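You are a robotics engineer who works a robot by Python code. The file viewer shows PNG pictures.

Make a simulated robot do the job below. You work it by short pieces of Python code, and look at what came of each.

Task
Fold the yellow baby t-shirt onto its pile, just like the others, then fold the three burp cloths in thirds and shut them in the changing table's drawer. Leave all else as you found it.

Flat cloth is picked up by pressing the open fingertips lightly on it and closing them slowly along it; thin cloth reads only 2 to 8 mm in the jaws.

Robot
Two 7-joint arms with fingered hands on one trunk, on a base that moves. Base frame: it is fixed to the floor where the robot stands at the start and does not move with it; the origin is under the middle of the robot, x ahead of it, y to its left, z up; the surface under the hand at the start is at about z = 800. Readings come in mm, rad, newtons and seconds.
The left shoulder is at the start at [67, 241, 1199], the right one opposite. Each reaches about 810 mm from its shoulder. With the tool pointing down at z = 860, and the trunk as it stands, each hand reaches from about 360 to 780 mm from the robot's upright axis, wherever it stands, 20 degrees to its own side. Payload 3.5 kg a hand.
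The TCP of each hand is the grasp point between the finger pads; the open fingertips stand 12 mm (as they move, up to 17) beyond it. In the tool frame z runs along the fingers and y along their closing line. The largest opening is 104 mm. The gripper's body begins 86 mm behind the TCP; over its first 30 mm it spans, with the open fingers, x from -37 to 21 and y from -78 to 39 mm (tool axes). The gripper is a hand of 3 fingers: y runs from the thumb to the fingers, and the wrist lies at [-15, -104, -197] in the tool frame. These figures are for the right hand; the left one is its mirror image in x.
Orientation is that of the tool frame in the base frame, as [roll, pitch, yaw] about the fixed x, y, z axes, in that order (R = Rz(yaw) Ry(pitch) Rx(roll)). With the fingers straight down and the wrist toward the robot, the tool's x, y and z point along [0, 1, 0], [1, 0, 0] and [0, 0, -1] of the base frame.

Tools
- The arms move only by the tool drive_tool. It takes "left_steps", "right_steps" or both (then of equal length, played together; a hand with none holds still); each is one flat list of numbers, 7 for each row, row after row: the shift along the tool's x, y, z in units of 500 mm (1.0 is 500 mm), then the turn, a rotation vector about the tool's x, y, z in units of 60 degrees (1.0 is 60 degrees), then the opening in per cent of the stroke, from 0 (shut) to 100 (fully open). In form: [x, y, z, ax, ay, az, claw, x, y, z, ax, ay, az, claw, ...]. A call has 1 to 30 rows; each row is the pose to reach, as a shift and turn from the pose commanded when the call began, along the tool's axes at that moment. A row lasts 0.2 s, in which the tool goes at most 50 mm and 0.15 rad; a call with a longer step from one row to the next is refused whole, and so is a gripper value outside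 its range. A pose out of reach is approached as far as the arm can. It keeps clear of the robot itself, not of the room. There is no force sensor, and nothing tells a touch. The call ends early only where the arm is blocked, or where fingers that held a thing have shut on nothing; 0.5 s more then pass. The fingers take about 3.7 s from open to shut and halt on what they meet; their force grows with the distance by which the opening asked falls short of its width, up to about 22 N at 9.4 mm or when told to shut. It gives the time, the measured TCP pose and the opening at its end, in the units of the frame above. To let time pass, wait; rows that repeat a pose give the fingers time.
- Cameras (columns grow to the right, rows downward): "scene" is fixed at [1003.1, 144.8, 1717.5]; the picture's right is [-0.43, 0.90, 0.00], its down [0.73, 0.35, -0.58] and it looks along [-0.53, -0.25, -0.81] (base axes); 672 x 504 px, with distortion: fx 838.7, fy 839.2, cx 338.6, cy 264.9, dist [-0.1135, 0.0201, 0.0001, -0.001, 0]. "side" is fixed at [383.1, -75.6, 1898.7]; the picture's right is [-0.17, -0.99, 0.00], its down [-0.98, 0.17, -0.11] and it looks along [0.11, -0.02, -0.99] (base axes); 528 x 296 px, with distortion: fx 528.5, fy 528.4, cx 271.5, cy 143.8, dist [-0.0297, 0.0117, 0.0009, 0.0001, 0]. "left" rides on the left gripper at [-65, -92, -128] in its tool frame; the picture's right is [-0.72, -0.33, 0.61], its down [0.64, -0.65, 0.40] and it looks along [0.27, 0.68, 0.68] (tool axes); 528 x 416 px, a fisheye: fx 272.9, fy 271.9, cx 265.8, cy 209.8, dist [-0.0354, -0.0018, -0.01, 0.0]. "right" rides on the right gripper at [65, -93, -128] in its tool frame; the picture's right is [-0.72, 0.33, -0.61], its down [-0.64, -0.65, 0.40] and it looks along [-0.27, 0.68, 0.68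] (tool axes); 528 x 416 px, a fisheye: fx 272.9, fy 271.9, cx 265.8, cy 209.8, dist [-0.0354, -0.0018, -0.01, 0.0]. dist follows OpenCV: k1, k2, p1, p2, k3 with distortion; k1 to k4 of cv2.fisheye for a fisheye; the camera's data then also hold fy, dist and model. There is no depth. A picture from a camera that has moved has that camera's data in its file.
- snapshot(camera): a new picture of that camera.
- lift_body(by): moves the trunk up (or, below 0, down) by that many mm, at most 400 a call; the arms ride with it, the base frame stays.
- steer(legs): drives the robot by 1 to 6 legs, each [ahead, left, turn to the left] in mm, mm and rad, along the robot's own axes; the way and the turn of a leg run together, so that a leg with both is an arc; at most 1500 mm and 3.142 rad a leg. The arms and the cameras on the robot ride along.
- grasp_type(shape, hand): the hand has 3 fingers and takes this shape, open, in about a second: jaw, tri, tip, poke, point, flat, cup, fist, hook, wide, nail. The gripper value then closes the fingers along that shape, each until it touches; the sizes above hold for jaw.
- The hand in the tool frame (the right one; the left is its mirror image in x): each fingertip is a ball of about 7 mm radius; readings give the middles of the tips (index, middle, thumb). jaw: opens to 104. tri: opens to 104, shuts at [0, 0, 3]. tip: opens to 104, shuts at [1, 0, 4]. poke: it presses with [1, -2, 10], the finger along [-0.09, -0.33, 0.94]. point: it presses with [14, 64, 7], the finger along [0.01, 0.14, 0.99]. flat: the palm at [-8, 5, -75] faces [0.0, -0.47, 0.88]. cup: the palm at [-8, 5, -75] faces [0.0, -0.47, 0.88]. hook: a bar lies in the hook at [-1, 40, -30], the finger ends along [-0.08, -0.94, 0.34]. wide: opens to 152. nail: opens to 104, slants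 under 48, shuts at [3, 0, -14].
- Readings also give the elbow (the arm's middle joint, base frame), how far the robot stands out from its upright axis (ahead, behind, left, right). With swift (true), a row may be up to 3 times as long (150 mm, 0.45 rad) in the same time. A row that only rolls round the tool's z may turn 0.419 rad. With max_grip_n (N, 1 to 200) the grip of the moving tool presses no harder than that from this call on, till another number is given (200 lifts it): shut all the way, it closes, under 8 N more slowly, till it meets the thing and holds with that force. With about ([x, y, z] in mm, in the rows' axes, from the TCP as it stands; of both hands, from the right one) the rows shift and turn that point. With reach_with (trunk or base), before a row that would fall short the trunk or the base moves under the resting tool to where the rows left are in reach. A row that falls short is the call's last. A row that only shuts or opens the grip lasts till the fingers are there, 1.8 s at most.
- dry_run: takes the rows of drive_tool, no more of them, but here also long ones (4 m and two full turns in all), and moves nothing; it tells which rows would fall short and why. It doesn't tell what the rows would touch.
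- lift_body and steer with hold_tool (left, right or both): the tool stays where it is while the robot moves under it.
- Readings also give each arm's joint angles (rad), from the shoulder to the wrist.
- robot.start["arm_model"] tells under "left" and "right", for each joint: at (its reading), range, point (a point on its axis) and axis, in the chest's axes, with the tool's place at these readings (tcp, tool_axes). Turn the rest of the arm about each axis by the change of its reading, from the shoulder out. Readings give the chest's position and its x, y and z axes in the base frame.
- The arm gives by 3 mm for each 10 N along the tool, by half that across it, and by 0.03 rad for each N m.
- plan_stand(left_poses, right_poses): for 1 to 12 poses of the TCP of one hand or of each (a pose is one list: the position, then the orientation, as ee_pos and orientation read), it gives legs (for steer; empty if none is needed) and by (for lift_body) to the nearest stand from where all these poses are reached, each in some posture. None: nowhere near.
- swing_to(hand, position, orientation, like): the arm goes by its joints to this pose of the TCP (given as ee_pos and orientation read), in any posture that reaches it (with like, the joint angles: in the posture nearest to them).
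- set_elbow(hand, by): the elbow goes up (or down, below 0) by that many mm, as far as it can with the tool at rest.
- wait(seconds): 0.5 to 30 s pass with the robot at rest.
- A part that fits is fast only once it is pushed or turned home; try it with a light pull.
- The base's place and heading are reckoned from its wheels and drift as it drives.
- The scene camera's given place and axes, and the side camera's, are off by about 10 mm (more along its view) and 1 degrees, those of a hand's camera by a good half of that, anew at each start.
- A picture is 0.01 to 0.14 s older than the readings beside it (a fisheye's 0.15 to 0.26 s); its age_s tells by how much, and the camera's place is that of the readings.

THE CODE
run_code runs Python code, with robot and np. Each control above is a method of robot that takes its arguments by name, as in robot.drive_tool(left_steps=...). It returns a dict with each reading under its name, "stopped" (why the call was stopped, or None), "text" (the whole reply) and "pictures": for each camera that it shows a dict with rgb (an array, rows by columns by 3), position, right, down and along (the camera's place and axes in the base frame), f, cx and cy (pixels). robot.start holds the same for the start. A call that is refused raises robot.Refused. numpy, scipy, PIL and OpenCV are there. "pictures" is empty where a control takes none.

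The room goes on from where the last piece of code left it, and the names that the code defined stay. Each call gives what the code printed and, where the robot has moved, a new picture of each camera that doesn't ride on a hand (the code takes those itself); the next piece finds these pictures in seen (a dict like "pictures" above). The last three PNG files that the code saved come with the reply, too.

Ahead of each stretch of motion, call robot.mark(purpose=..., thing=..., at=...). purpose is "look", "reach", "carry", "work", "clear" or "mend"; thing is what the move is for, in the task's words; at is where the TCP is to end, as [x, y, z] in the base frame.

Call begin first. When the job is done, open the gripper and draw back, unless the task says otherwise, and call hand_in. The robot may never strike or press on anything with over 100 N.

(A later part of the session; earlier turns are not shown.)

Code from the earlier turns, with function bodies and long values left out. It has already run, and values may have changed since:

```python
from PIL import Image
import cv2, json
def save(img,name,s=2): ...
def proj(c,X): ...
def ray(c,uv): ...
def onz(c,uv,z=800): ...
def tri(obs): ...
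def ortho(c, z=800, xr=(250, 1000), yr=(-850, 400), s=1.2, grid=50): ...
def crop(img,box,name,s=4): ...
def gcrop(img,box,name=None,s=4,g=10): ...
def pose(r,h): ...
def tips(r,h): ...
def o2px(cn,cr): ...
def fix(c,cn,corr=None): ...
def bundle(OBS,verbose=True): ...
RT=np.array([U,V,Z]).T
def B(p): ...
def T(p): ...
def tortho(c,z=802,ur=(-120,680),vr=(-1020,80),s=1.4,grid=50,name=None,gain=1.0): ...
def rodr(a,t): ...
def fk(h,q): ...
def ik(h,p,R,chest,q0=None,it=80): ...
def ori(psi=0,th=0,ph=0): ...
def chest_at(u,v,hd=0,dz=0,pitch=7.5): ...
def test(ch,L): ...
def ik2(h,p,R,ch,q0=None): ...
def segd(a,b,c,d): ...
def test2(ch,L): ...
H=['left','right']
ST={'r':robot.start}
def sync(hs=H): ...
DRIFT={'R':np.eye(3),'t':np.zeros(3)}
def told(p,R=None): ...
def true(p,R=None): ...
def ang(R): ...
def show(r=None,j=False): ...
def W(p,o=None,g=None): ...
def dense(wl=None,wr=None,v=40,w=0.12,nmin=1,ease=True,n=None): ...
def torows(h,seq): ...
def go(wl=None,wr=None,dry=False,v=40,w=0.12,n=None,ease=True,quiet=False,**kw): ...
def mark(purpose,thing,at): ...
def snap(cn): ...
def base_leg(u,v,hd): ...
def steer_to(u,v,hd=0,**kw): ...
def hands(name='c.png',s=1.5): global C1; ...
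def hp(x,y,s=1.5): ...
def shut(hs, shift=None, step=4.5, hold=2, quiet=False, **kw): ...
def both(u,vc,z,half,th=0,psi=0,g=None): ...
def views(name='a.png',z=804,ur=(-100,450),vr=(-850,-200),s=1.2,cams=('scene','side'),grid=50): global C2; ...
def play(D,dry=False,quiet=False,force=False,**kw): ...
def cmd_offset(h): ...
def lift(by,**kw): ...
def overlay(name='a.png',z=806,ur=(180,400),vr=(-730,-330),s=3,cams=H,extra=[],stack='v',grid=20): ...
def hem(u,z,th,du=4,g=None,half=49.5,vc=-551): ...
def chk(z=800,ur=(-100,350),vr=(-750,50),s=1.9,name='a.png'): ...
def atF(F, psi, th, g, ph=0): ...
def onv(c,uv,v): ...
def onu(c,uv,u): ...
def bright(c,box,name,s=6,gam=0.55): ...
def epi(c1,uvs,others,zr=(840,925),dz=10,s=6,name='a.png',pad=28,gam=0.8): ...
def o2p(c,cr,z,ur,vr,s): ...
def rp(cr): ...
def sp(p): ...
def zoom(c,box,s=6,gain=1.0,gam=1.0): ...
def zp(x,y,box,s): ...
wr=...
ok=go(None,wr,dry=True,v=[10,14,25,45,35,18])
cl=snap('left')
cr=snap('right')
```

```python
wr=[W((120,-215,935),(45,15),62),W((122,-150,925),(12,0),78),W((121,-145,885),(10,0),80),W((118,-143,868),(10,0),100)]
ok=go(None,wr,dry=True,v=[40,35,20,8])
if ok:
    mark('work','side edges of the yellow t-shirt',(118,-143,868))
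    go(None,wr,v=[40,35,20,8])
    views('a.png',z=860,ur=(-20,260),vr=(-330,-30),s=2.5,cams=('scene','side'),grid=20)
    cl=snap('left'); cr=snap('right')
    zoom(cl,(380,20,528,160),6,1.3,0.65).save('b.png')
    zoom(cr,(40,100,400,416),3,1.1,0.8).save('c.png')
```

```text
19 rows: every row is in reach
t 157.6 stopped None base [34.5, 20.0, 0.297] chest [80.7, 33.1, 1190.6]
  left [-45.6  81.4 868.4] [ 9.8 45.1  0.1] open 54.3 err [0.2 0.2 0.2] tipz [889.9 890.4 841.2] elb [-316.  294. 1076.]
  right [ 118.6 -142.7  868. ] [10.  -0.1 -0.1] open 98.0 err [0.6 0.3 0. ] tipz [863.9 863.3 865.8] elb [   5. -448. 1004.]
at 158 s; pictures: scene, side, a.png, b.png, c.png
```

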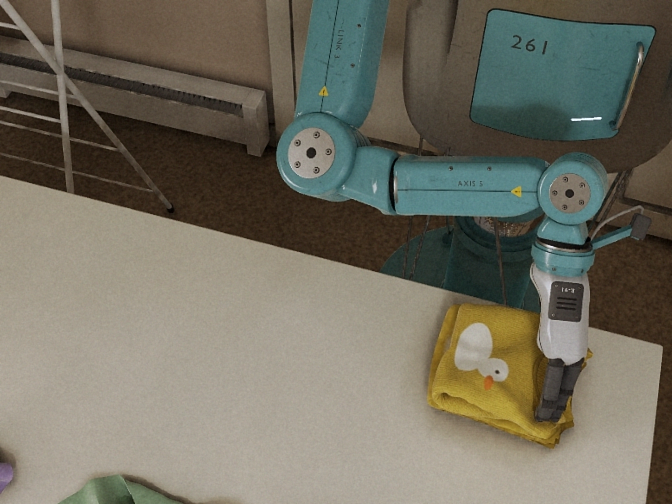

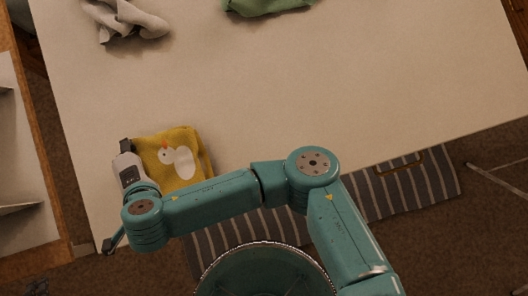

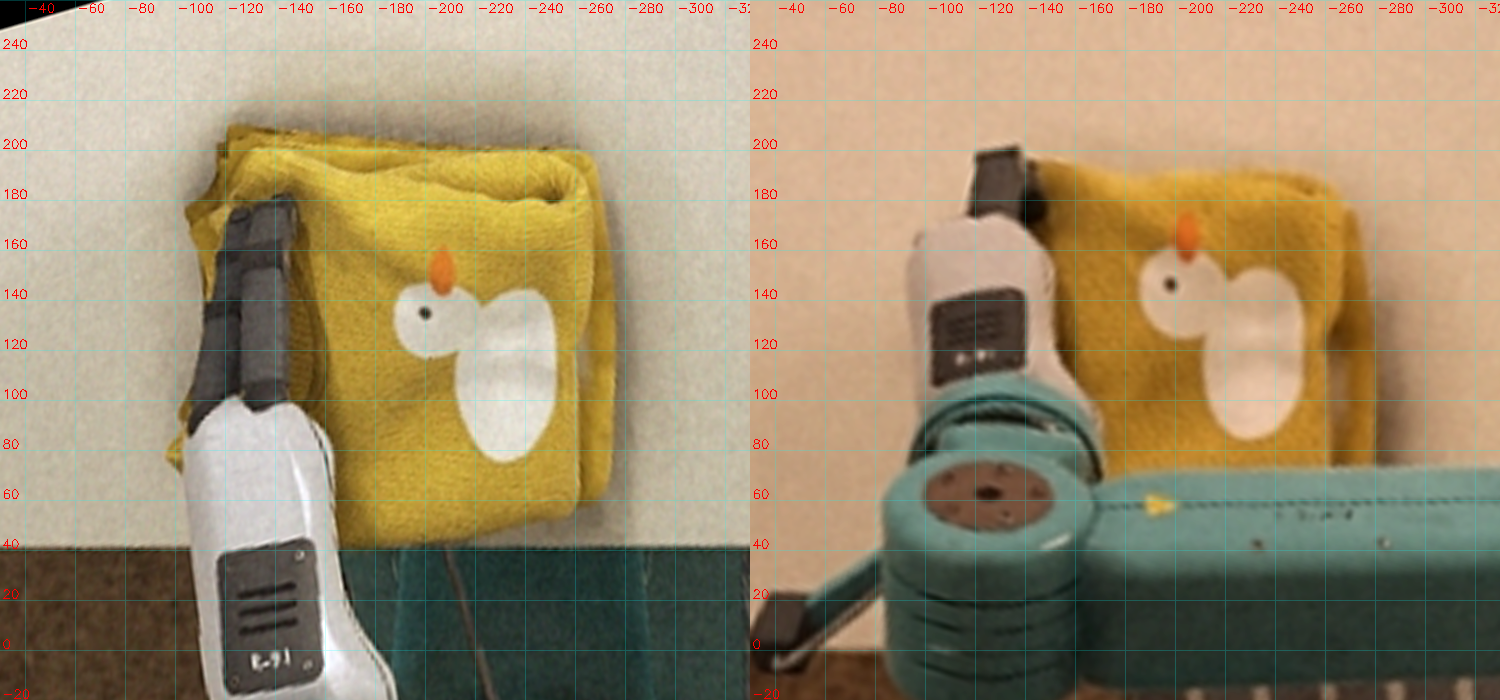

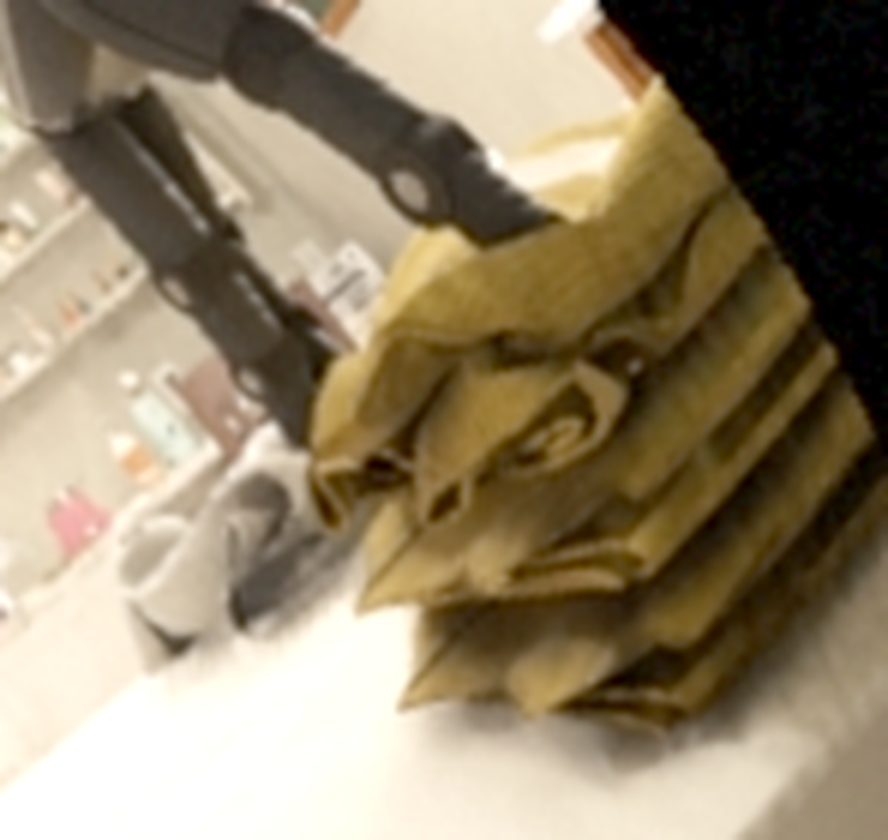

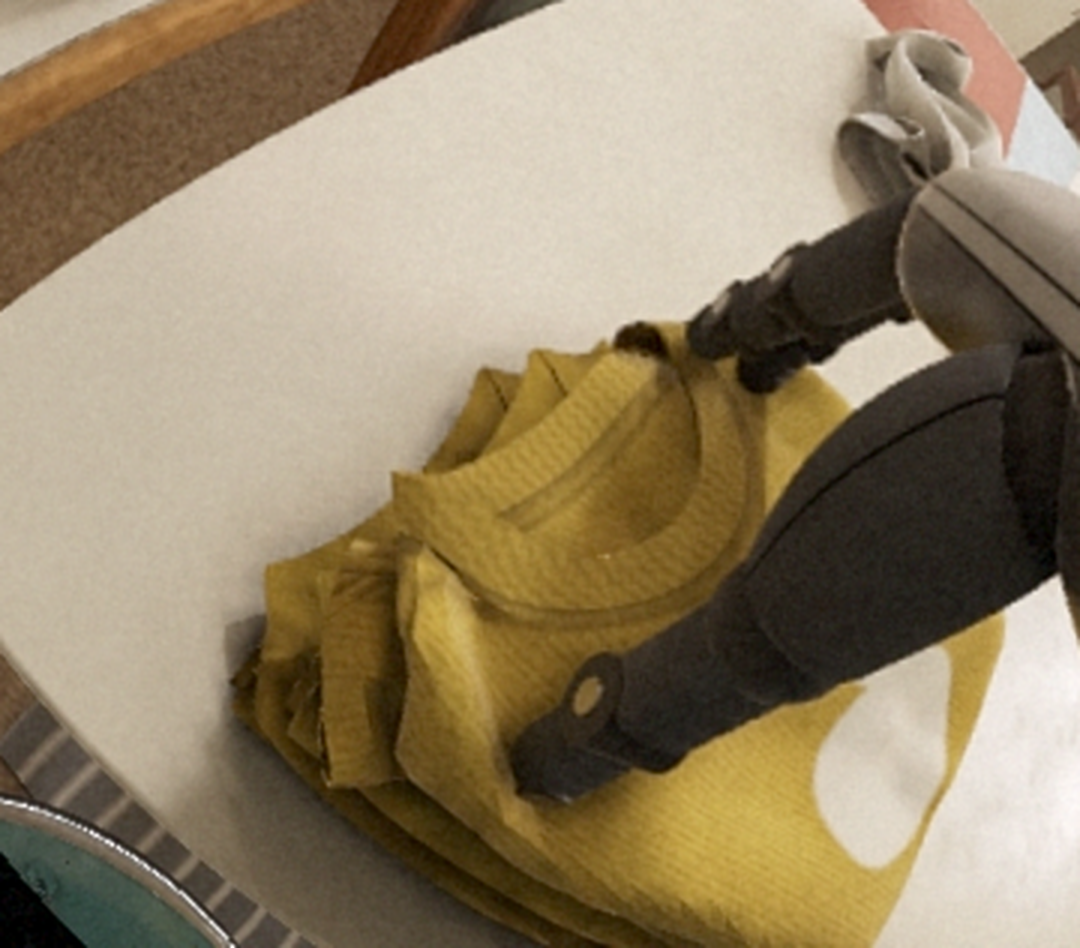

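```python
go(None,[W((118,-143,860),(10,0),102)],v=5)
mark('work','side edges of the yellow t-shirt near its fold',(119,-232,861))
go(None,[W((119,-150,905),(8,0),96),W((121,-222,908),(2,0),84),W((120,-228,880),(0,0),86),W((119,-232,861),(0,0),102)],v=[25,35,20,7])
mark('clear','yellow t-shirt',(125,-250,935))
go(None,[W((121,-234,900),(0,0),98),W((125,-250,935),(0,5),85)],v=[22,30])
views('a.png',z=865,ur=(-20,260),vr=(-330,-30),s=2.5,cams=('scene','side'),grid=20)
cl=snap('left'); cr=snap('right')
zoom(cl,(380,20,528,160),6,1.3,0.65).save('b.png')
zoom(cr,(0,100,400,416),3,1.1,0.8).save('c.png')
```

```text
t 159.8 stopped None base [34.5, 20.0, 0.297] chest [80.7, 33.1, 1190.7]
  left [-45.6  81.4 868.4] [ 9.8 45.1  0.1] open 54.3 err [0.2 0.2 0.2] tipz [889.9 890.4 841.2] elb [-316.  294. 1076.]
  right [ 118.6 -142.7  860.9] [10.  -0.1 -0.1] open 100.5 err [0.6 0.3 0.9] tipz [857.8 856.7 858.9] elb [   3. -449. 1001.]
t 162.9 stopped None base [34.5, 20.0, 0.297] chest [80.6, 33.1, 1190.7]
  left [-45.7  81.4 868.4] [ 9.8 45.1  0.1] open 54.3 err [0.1 0.2 0.2] tipz [889.9 890.4 841.2] elb [-316.  294. 1076.]
  right [ 119.3 -231.2  861.5] [0.  0.2 0.1] open 94.3 err [0.3 0.8 0.5] tipz [860.6 857.7 860.3] elb [ -10. -518.  994.]
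t 164.6 stopped None base [34.5, 20.0, 0.297] chest [80.7, 33.1, 1191.0]
  left [-45.6  81.5 868.3] [ 9.8 45.1  0.1] open 54.3 err [0.2 0.3 0.1] tipz [889.8 890.3 841.1] elb [-316.  294. 1076.]
  right [ 125.1 -249.9  935.1] [0.  5.2 0. ] open 84.4 err [0.1 0.1 0.1] tipz [934.7 935.4 928.1] elb [   9. -526. 1021.]
at 165 s; pictures: scene, side, a.png, b.png, c.png
```

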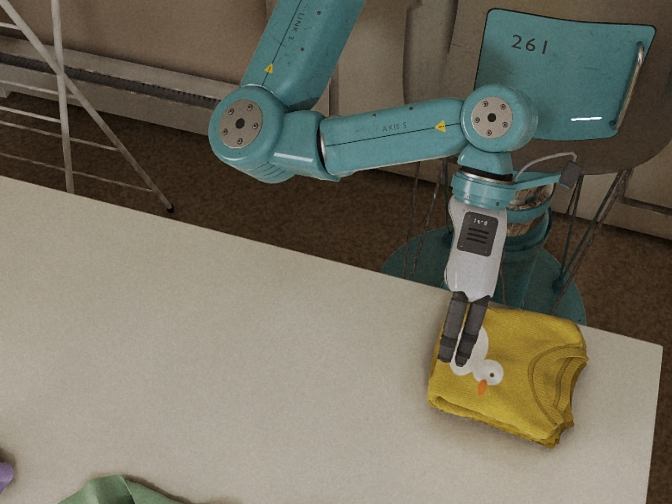

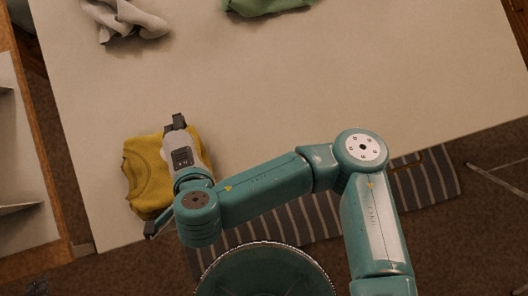

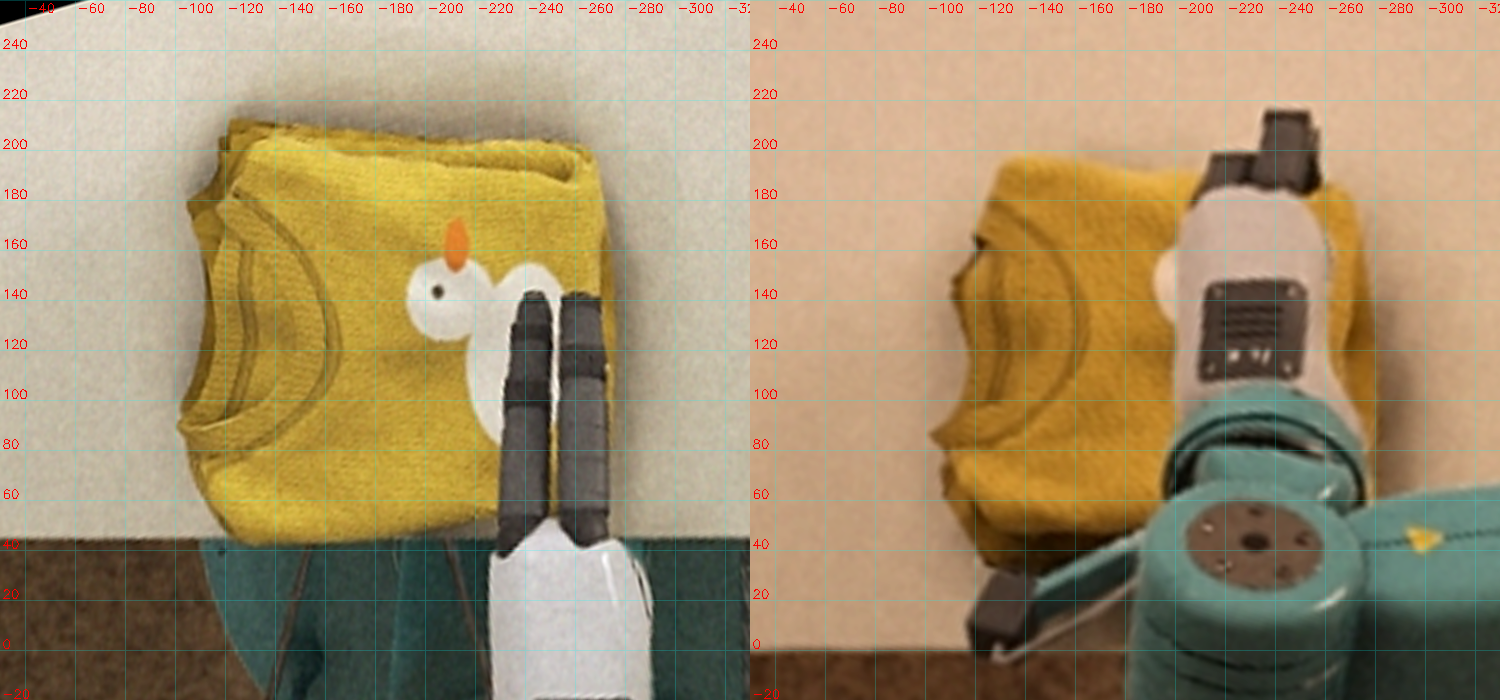

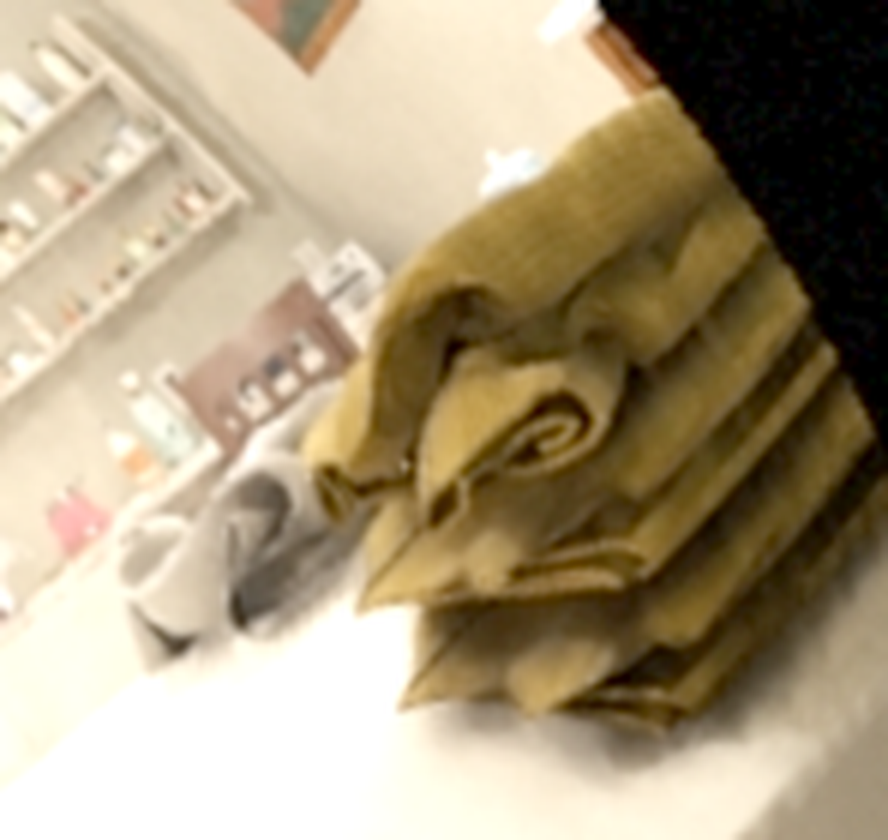

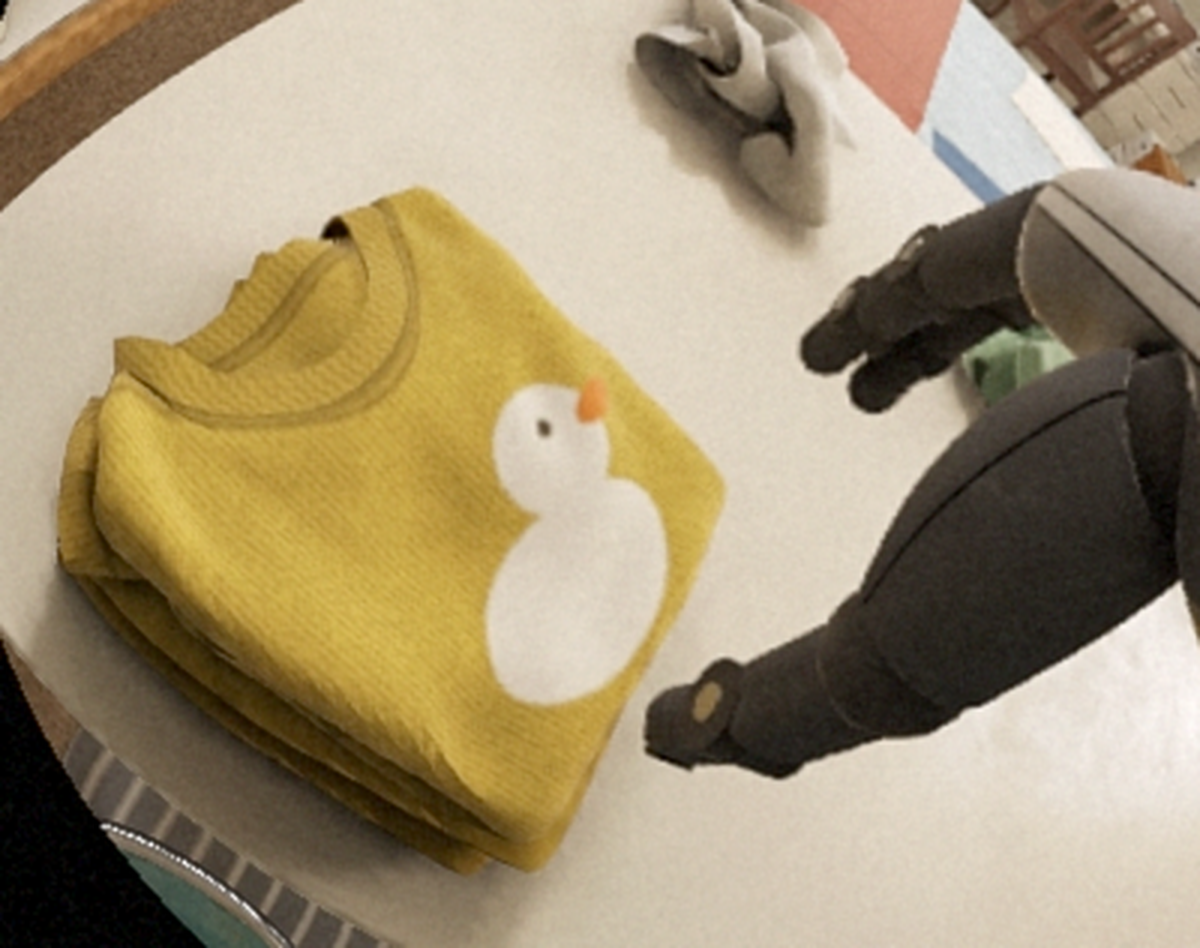

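```python
print(ST['r']['text'])
sc=snap('scene'); sd=snap('side')
print('eye',T(tri([(cr,zp(545,428,(0,100),3)),(sc,o2p(sc,(437,291),865,(-20,260),(-330,-30),2.5)[1] if isinstance(o2p(sc,(437,291),865,(-20,260),(-330,-30),2.5),tuple) else o2p(sc,(437,291),865,(-20,260),(-330,-30),2.5))])[0]))
```

```text
time_s: 164.6
left_ee_pos: [285.6, 374.0, 868.3]
left_orientation: [2.354, -0.001, 1.879]
left_opening: 54.3
left_shape: jaw
left_fingertips: [[-5.5, 34.2, 3.9], [11.0, 35.0, 4.0], [0.0, -35.0, 3.4]]
left_joint angles: [0.569, 1.255, -1.777, 2.398, -1.203, -1.48, 1.998]
left_elbow: [-11.0, 548.0, 1076.0]
right_ee_pos: [499.5, 68.7, 935.1]
right_orientation: [3.051, 0.0, 1.707]
right_opening: 84.4
right_shape: jaw
right_fingertips: [[5.9, 48.6, 4.8], [-11.1, 47.8, 4.0], [0.3, -48.9, 2.6]]
right_joint angles: [1.044, 0.431, -1.138, 2.19, 0.312, -1.953, 1.365]
right_elbow: [422.0, -220.0, 1021.0]
right joints allow a turn about the tool's z of: [1.222, -4.538]
trunk travel left (down, up): [-285.0, 469.0]
robot x, y, heading: [34.5, 20.0, 0.297]
stands out: [530.0, 240.0, 580.0, 410.0]
chest position: [80.7, 33.1, 1191.0]
chest axes: [[0.9461, 0.2921, -0.1397], [-0.295, 0.9555, 0.0], [0.1335, 0.0412, 0.9902]]
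eye [ 147.66980785 -205.83503373  872.30120171]
at 165 s; pictures: none, as the robot has not moved
```

```python
def rel(stand,a,l,z):
    u,v,hd=stand; c,s=np.cos(np.radians(hd)),np.sin(np.radians(hd))
    return (u+a*c-l*s,v+a*s+l*c,z)
s0=(-342,-236,9.3)
pl=rel(s0,540,150,975); pr=rel(s0,540,-150,975); print(pl,pr)
wl=[W((-20,45,930),(9.5,32),50),W((60,5,975),(9.3,15),45),W(pl,(9.3,5),40)]
wr=[W((150,-262,950),(3,5),70),W((180,-280,967),(6,5),55),W(pr,(9.3,5),40)]
ok=go(wl,wr,dry=True,v=42)
if ok:
    mark('reach','green burp cloth',(230,-680,975))
    go(wl,wr,v=42,quiet=True)
    steer_to(-310,-530,0)
    hands()
    views('a.png',z=810,ur=(250,650),vr=(-980,0),s=1.5,cams=('left',),grid=50)
    views('b.png',z=810,ur=(250,650),vr=(-980,0),s=1.5,cams=('right',),grid=50)
```

```text
(np.float64(166.66151369417176), np.float64(-0.7055791431639022), 975) (np.float64(215.1426600251801), np.float64(-296.76229406520605), 975)
10 rows: left hand would fall short: row 2, 3, 4, 5, 6, 7, 8, 9, 10 (row 2: joint 4 at its end (1 is at the shoulder); short by 18.0 mm and 0.052 rad; another posture of the arm reaches the last pose; with reach_with the robot looks for a place from which the rows are in reach)
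at 165 s; pictures: scene, side
```

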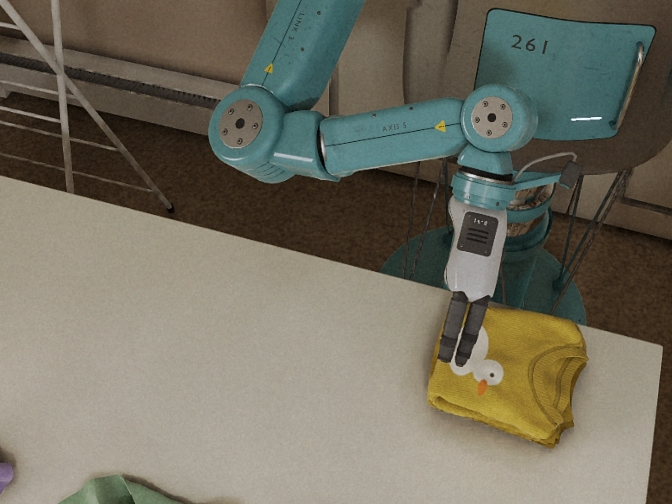

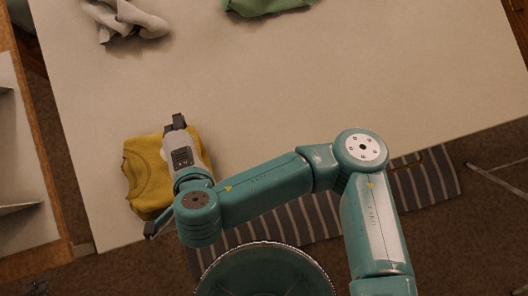

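```python
wl=[W((15,25,882),(9.5,42),50),W((95,-2,925),(9.3,25),45),W(pl,(9.3,5),40)]
ok=go(wl,wr,dry=True,v=42)
if ok:
    mark('reach','green burp cloth',(230,-680,975))
    go(wl,wr,v=42,quiet=True)
    steer_to(-310,-530,0)
    hands()
    views('a.png',z=810,ur=(250,650),vr=(-980,0),s=1.5,cams=('left',),grid=50)
    views('b.png',z=810,ur=(250,650),vr=(-980,0),s=1.5,cams=('right',),grid=50)
```

```text
10 rows: every row is in reach
[   8.32  -296.582   -0.161]
t 170.1 stopped None base [98.5, -269.7, 0.129] chest [154.0, -261.5, 1190.5]
  left [ 230.8 -381.9  974.4] [-0.4  5.   0.1] open 39.6 err [0. 0. 0.] tipz [972.9 973.  968.9] elb [  -6. -119. 1102.]
  right [ 229.2 -683.   975.1] [-0.4  5.   0.1] open 39.1 err [0. 0. 0.] tipz [973.3 973.4 969.8] elb [ -16. -926. 1060.]
stand [-317.9 -531.1    0. ] -0.37280410986805723
at 170 s; pictures: scene, side, c.png, a.png, b.png
```

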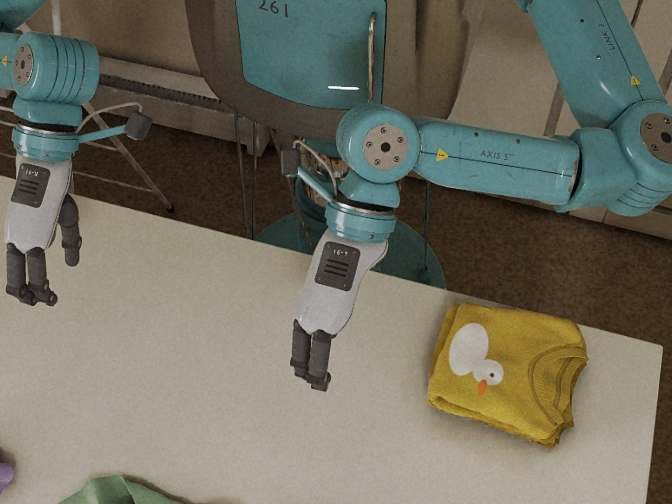

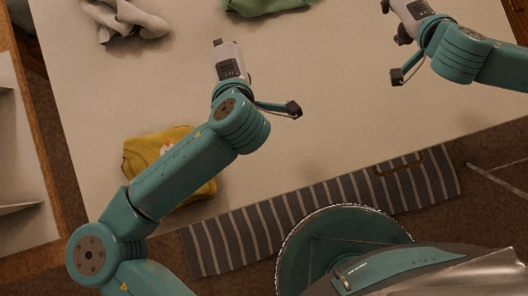

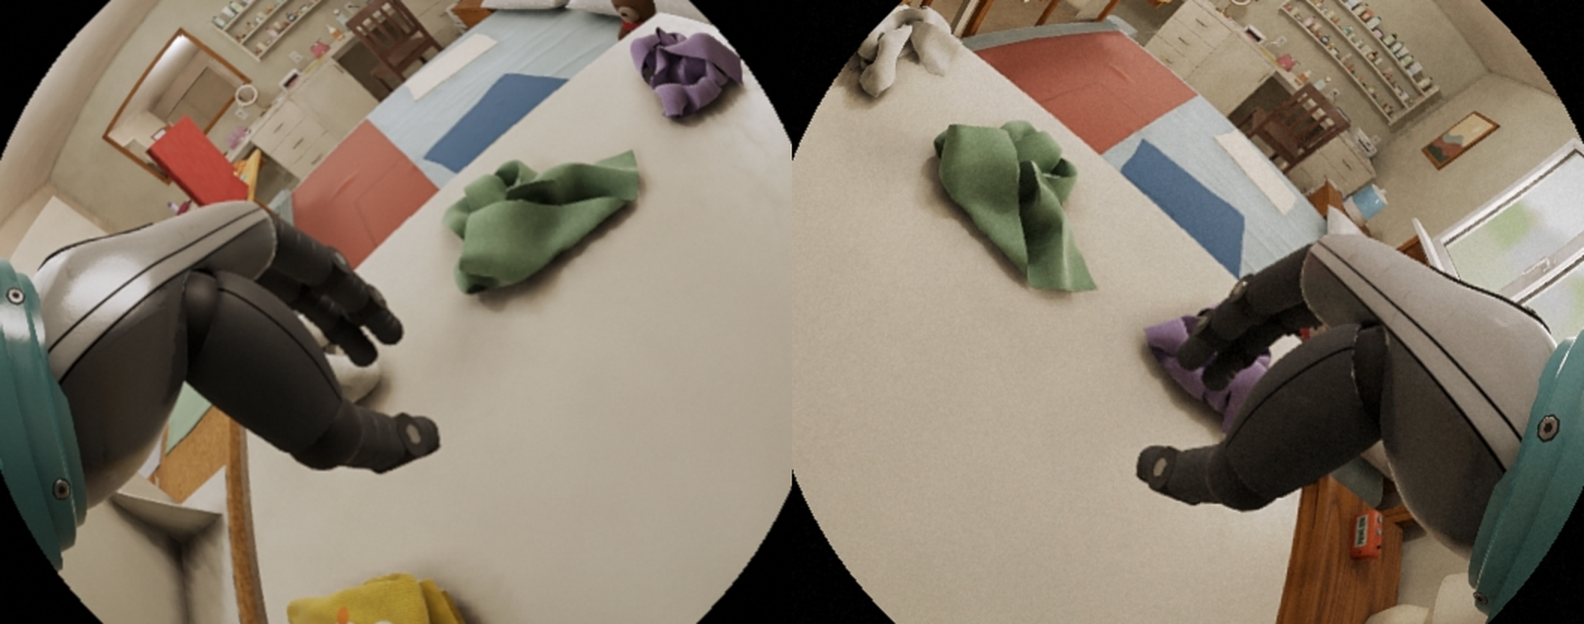

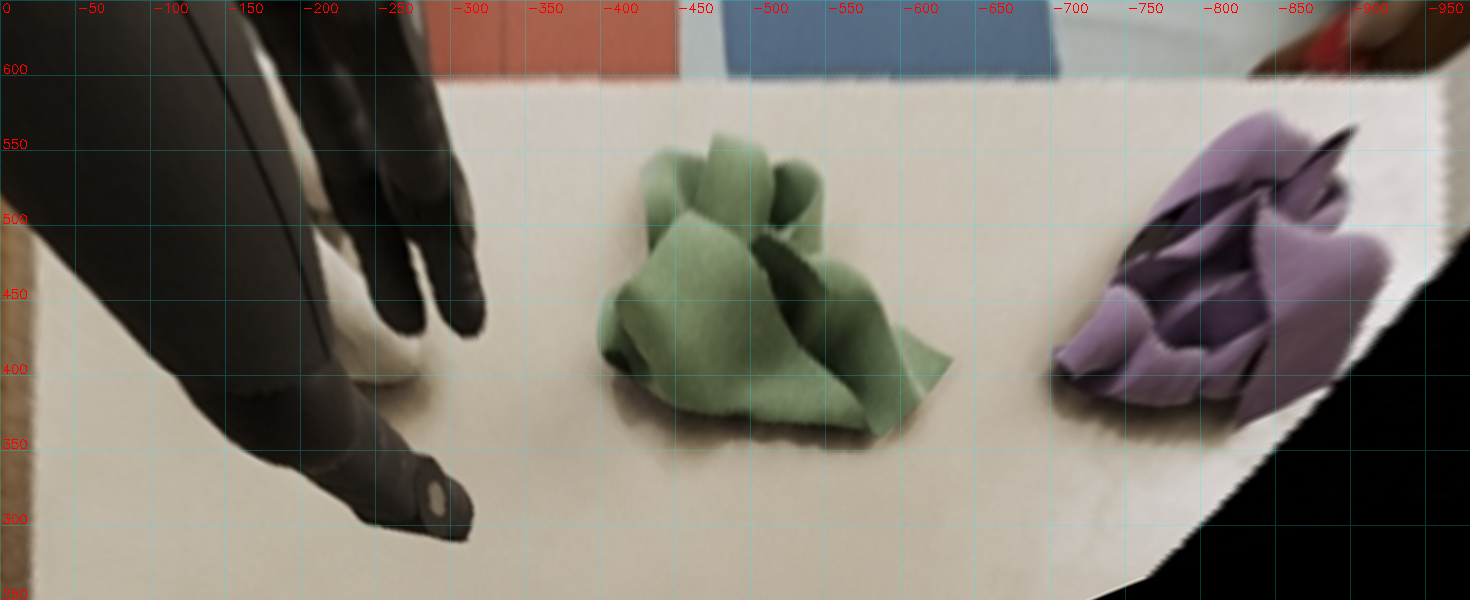

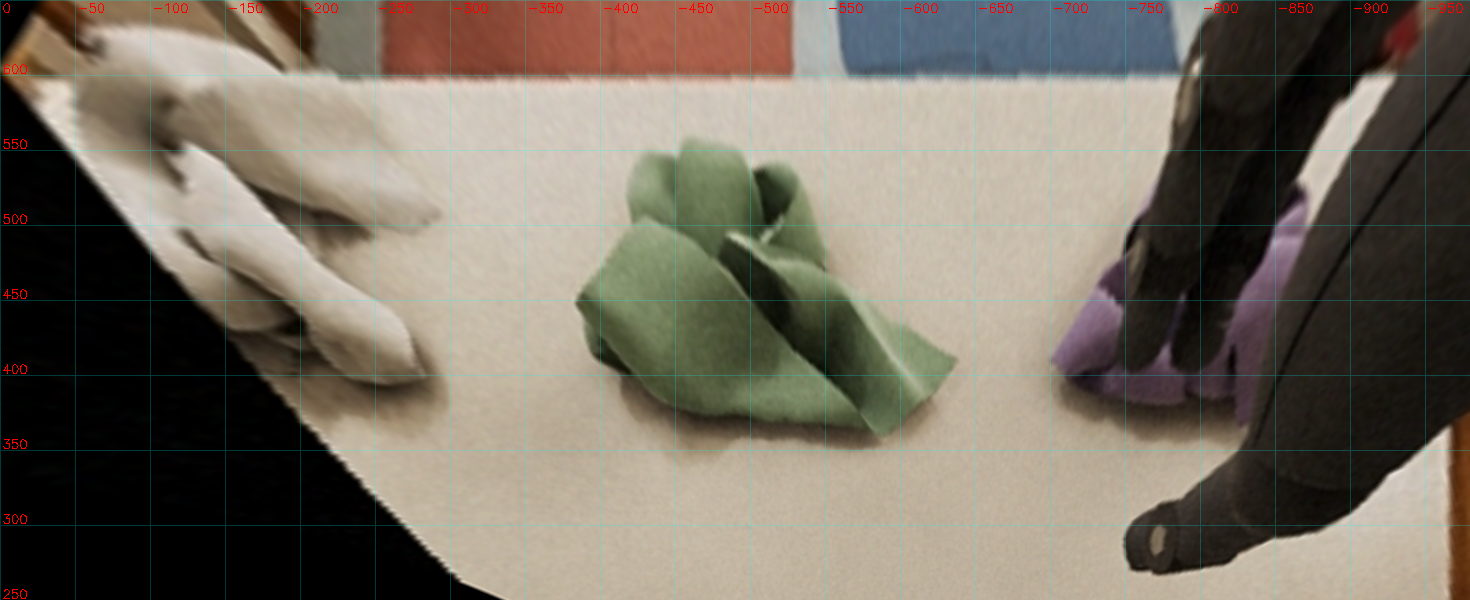

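```python
def vcam(c,target,fov=24,size=760,gain=1.0,gam=0.85,up=(0,0,1)):
    # an upright pinhole view from camera c toward a table point; returns picture and the virtual camera
    P=np.array(c['position']); a=B(np.array(target,float))-P; a/=np.linalg.norm(a)
    upv=RT@np.array(up,float)
    r=np.cross(a,upv); r/=np.linalg.norm(r); d=np.cross(a,r)
    f=size/2/np.tan(np.radians(fov))
    xs=(np.arange(size)-size/2)/f
    X=P+400*(a[None,None]+xs[None,:,None]*r+xs[:,None,None]*d)
    uv=proj(c,X).astype(np.float32)
    im=cv2.remap(c['rgb'],uv[...,0],uv[...,1],cv2.INTER_LANCZOS4).astype(float)/255
    im=(np.clip(im**gam*gain,0,1)*255).astype(np.uint8)
    return im,dict(c=c,uv=uv)
def look(target,cams=H,name='a.png',fov=22,size=760,gain=1.1,gam=0.8,new=True):
    global VC
    ims=[]; VC=[]
    for h in cams:
        c=snap(h) if isinstance(h,str) else h
        top=isinstance(h,str) and h in('side','scene')
        f=fov if not top else np.degrees(np.arctan(np.tan(np.radians(fov))*380/np.linalg.norm(B(np.array(target,float))-c['position'])))
        im,vc=vcam(c,target,f,size,gain,gam,up=(1,0,0) if top else (0,0,1)); ims.append(im); VC.append(vc)
    Image.fromarray(np.hstack(ims)).save(name); look.size=size
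def vp(x,y):
    i=int(x//look.size); vc=VC[i]; return (vc['c'],vc['uv'][int(y),int(x-i*look.size)].astype(float))
def vtri(*pts):
    X,e=tri([vp(*p) for p in pts]); return np.round(T(X),1),e
look((445,-505,820),fov=22)
look((450,-800,820),fov=16,name='b.png')
look((445,-505,820),fov=22,name='a.png')
Image.fromarray(np.hstack([tortho(snap('left'),z=800,ur=(0,650),vr=(-330,40),s=1.4),tortho(snap('right'),z=800,ur=(0,650),vr=(-1020,-650),s=1.4)])).save('c.png')
```

```text
at 170 s; pictures: b.png, a.png, c.png
```

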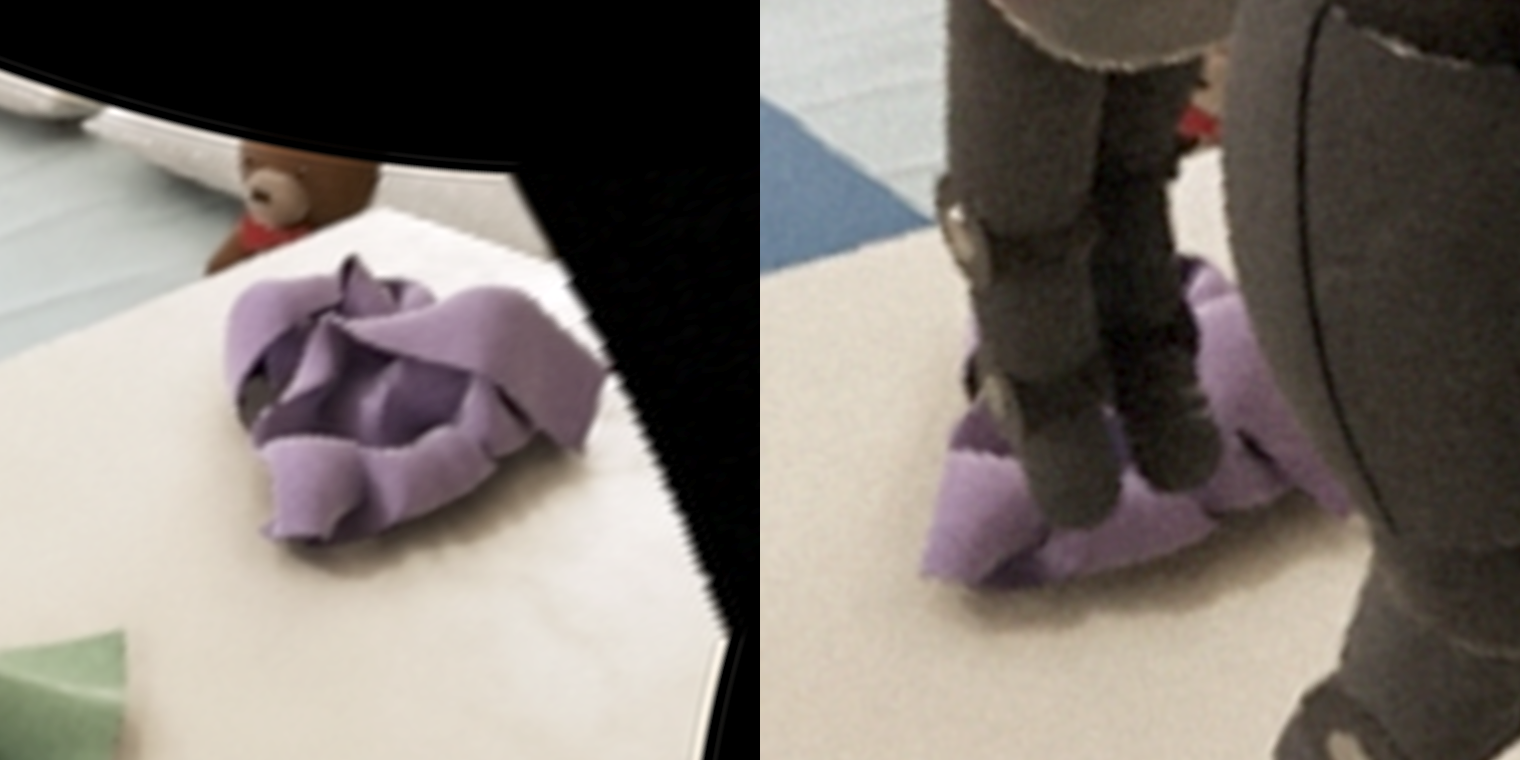

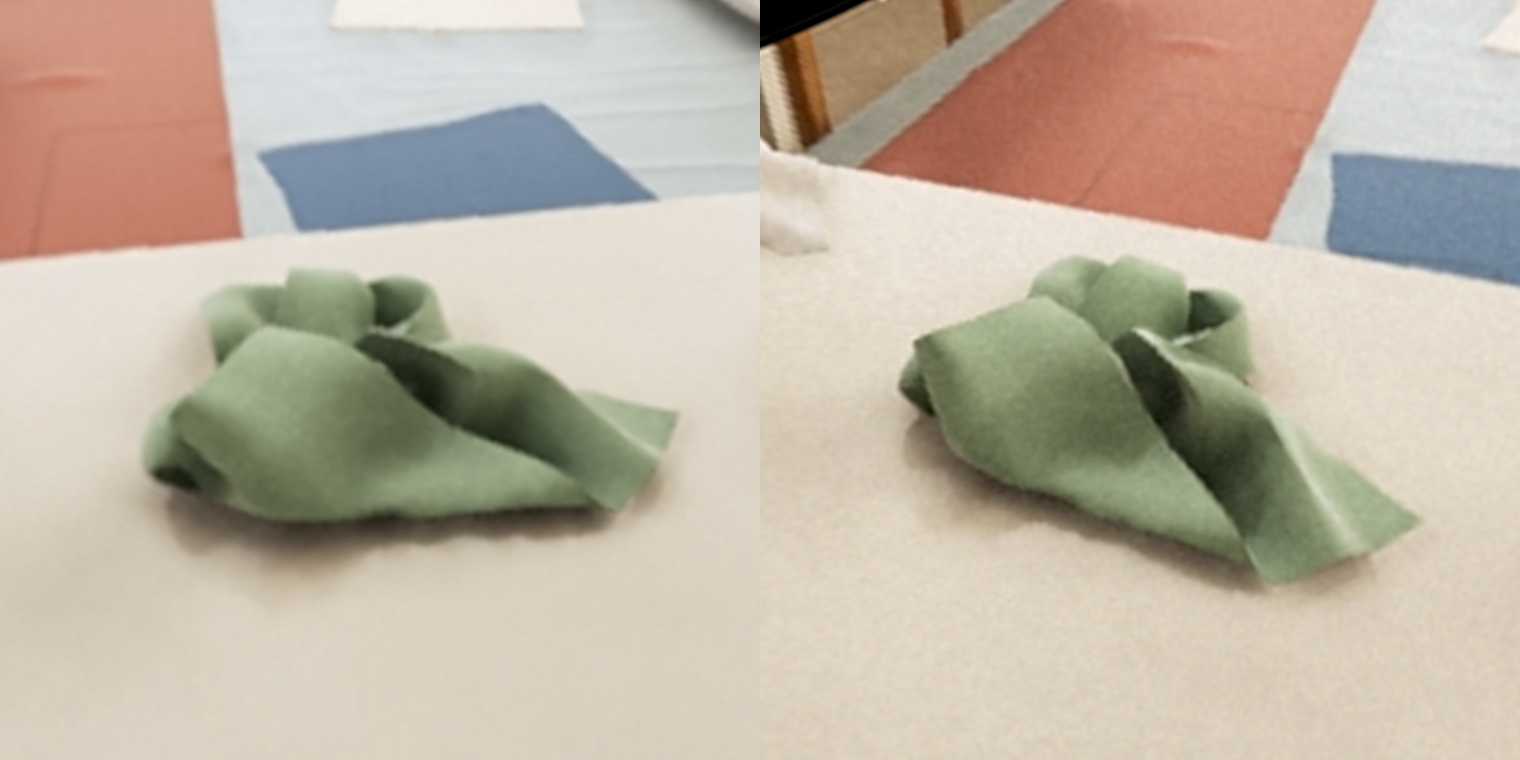

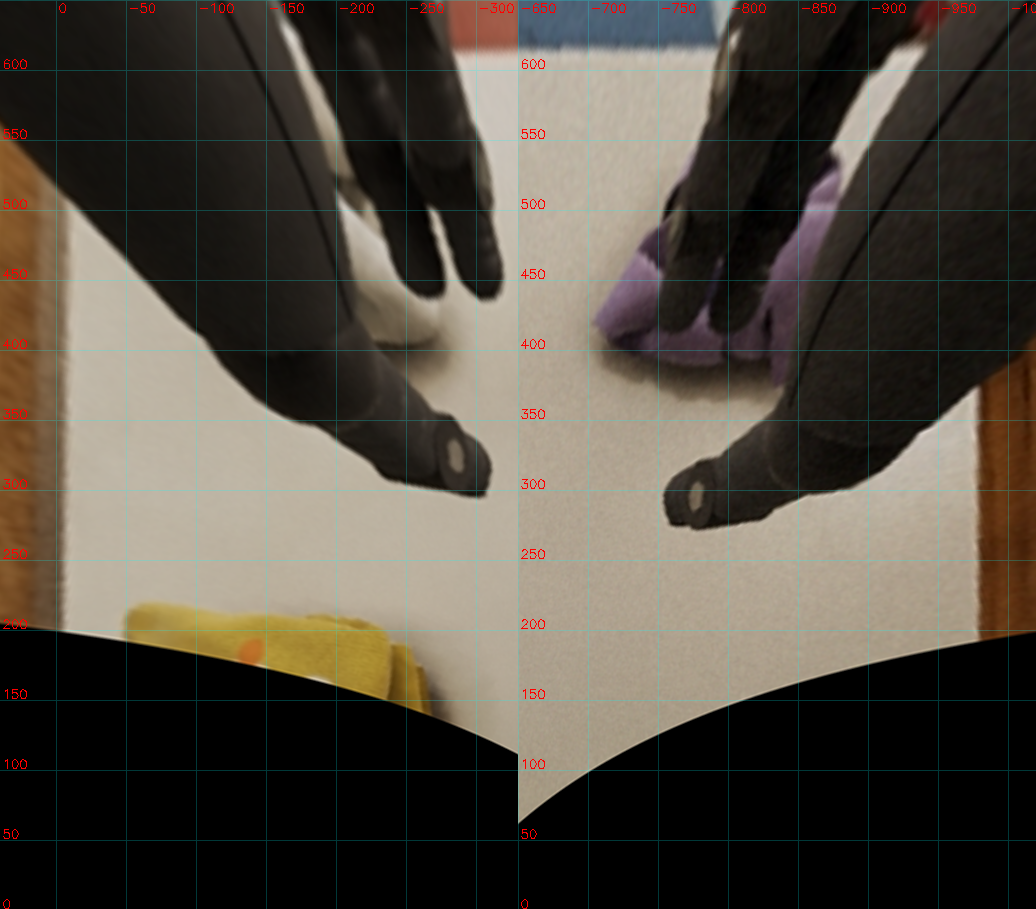

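```python
print(DRIFT)
print('A',vtri((678,412),(1420,519)))
print('B',vtri((615,510),(1275,582)))
print('C',vtri((172,412),(918,341)))
print('ridge',vtri((365,337),(1140,330)))
print('top',vtri((268,326),(1042,297)))
print('far',vtri((290,272),(1125,258)))
cl=snap('left'); cr=snap('right')
def edge_v(c,u,v0,sign,z=800):
    vs=np.arange(v0-25,v0+25,0.5); X=np.stack([np.full_like(vs,u),vs,np.full_like(vs,z)],-1)
    val=[]
    for du in range(-8,9,2):
        uv=proj(c,B(X+[du,0,0])).astype(np.float32)
        val.append(cv2.remap(c['rgb'][...,2],uv[None,:,0],uv[None,:,1],cv2.INTER_LINEAR)[0].astype(float))
    g=np.gradient(cv2.GaussianBlur(np.mean(val,0)[None],(0,0),2)[0])*sign
    return vs[np.argmax(g)]
print([edge_v(cl,u,-5,-1) for u in (230,300,400,470)],[edge_v(cr,u,-975,1) for u in (220,280,340)])
def edge_u(c,v,u0,sign,z=800):
    us=np.arange(u0-25,u0+25,0.5); X=np.stack([us,np.full_like(us,v),np.full_like(us,z)],-1)
    val=[]
    for dv in range(-8,9,2):
        uv=proj(c,B(X+[0,dv,0])).astype(np.float32)
        val.append(cv2.remap(c['rgb'][...,1],uv[None,:,0],uv[None,:,1],cv2.INTER_LINEAR)[0].astype(float))
    g=np.gradient(cv2.GaussianBlur(np.mean(val,0)[None],(0,0),2)[0])*sign
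    return us[np.argmax(g)]
print([edge_u(cl,v,612,-1) for v in (-320,-420,-550,-650)],[edge_u(cr,v,612,-1) for v in (-320,-420,-600,-700)])
ims=[]
for cam in ('scene','side'):
    c=snap(cam)
    for h in H:
        tp=true(tips(ST['r'],h)); uv=proj(c,tp); m=np.round(uv.mean(0)).astype(int)
        pad=cv2.copyMakeBorder(c['rgb'],60,60,60,60,cv2.BORDER_CONSTANT)
        im=cv2.resize(pad[m[1]+20:m[1]+100,m[0]+20:m[0]+100],None,fx=5,fy=5,interpolation=cv2.INTER_CUBIC).copy()
        for q in uv: cv2.circle(im,tuple(np.round((q-m+40+.5)*5).astype(int)),int(5*7*c['f']/np.linalg.norm(tp[0]-c['position'])),(255,0,0),1)
        ims.append(im)
Image.fromarray(np.hstack(ims)).save('b.png')
```

```text
{'R': array([[1., 0., 0.],
       [0., 1., 0.],
       [0., 0., 1.]]), 't': array([-1.12592536,  0.85574067,  0.        ])}
A (array([ 414.8, -637.9,  805.9]), [[0.0, 0.0], [0.0, -0.0]])
B (array([ 365. , -588.5,  803.5]), [[-0.1, -0.1], [-0.1, 0.2]])
C (array([ 406.3, -415.8,  848.2]), [[0.0, -0.0], [-0.0, 0.0]])
ridge (array([ 457.9, -500.3,  836.9]), [[-0.6, -0.6], [-0.5, 0.7]])
top (array([ 447.2, -457.3,  854.4]), [[0.2, 0.1], [0.1, -0.1]])
far (array([ 514.3, -472.7,  837.6]), [[-0.0, -0.0], [-0.0, 0.0]])
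[np.float64(-5.5), np.float64(-6.0), np.float64(-8.0), np.float64(-8.5)] [np.float64(-979.0), np.float64(-978.5), np.float64(-978.0)]
[np.float64(614.0), np.float64(614.0), np.float64(614.5), np.float64(615.0)] [np.float64(614.0), np.float64(614.0), np.float64(614.5), np.float64(615.5)]
at 170 s; pictures: b.png
```

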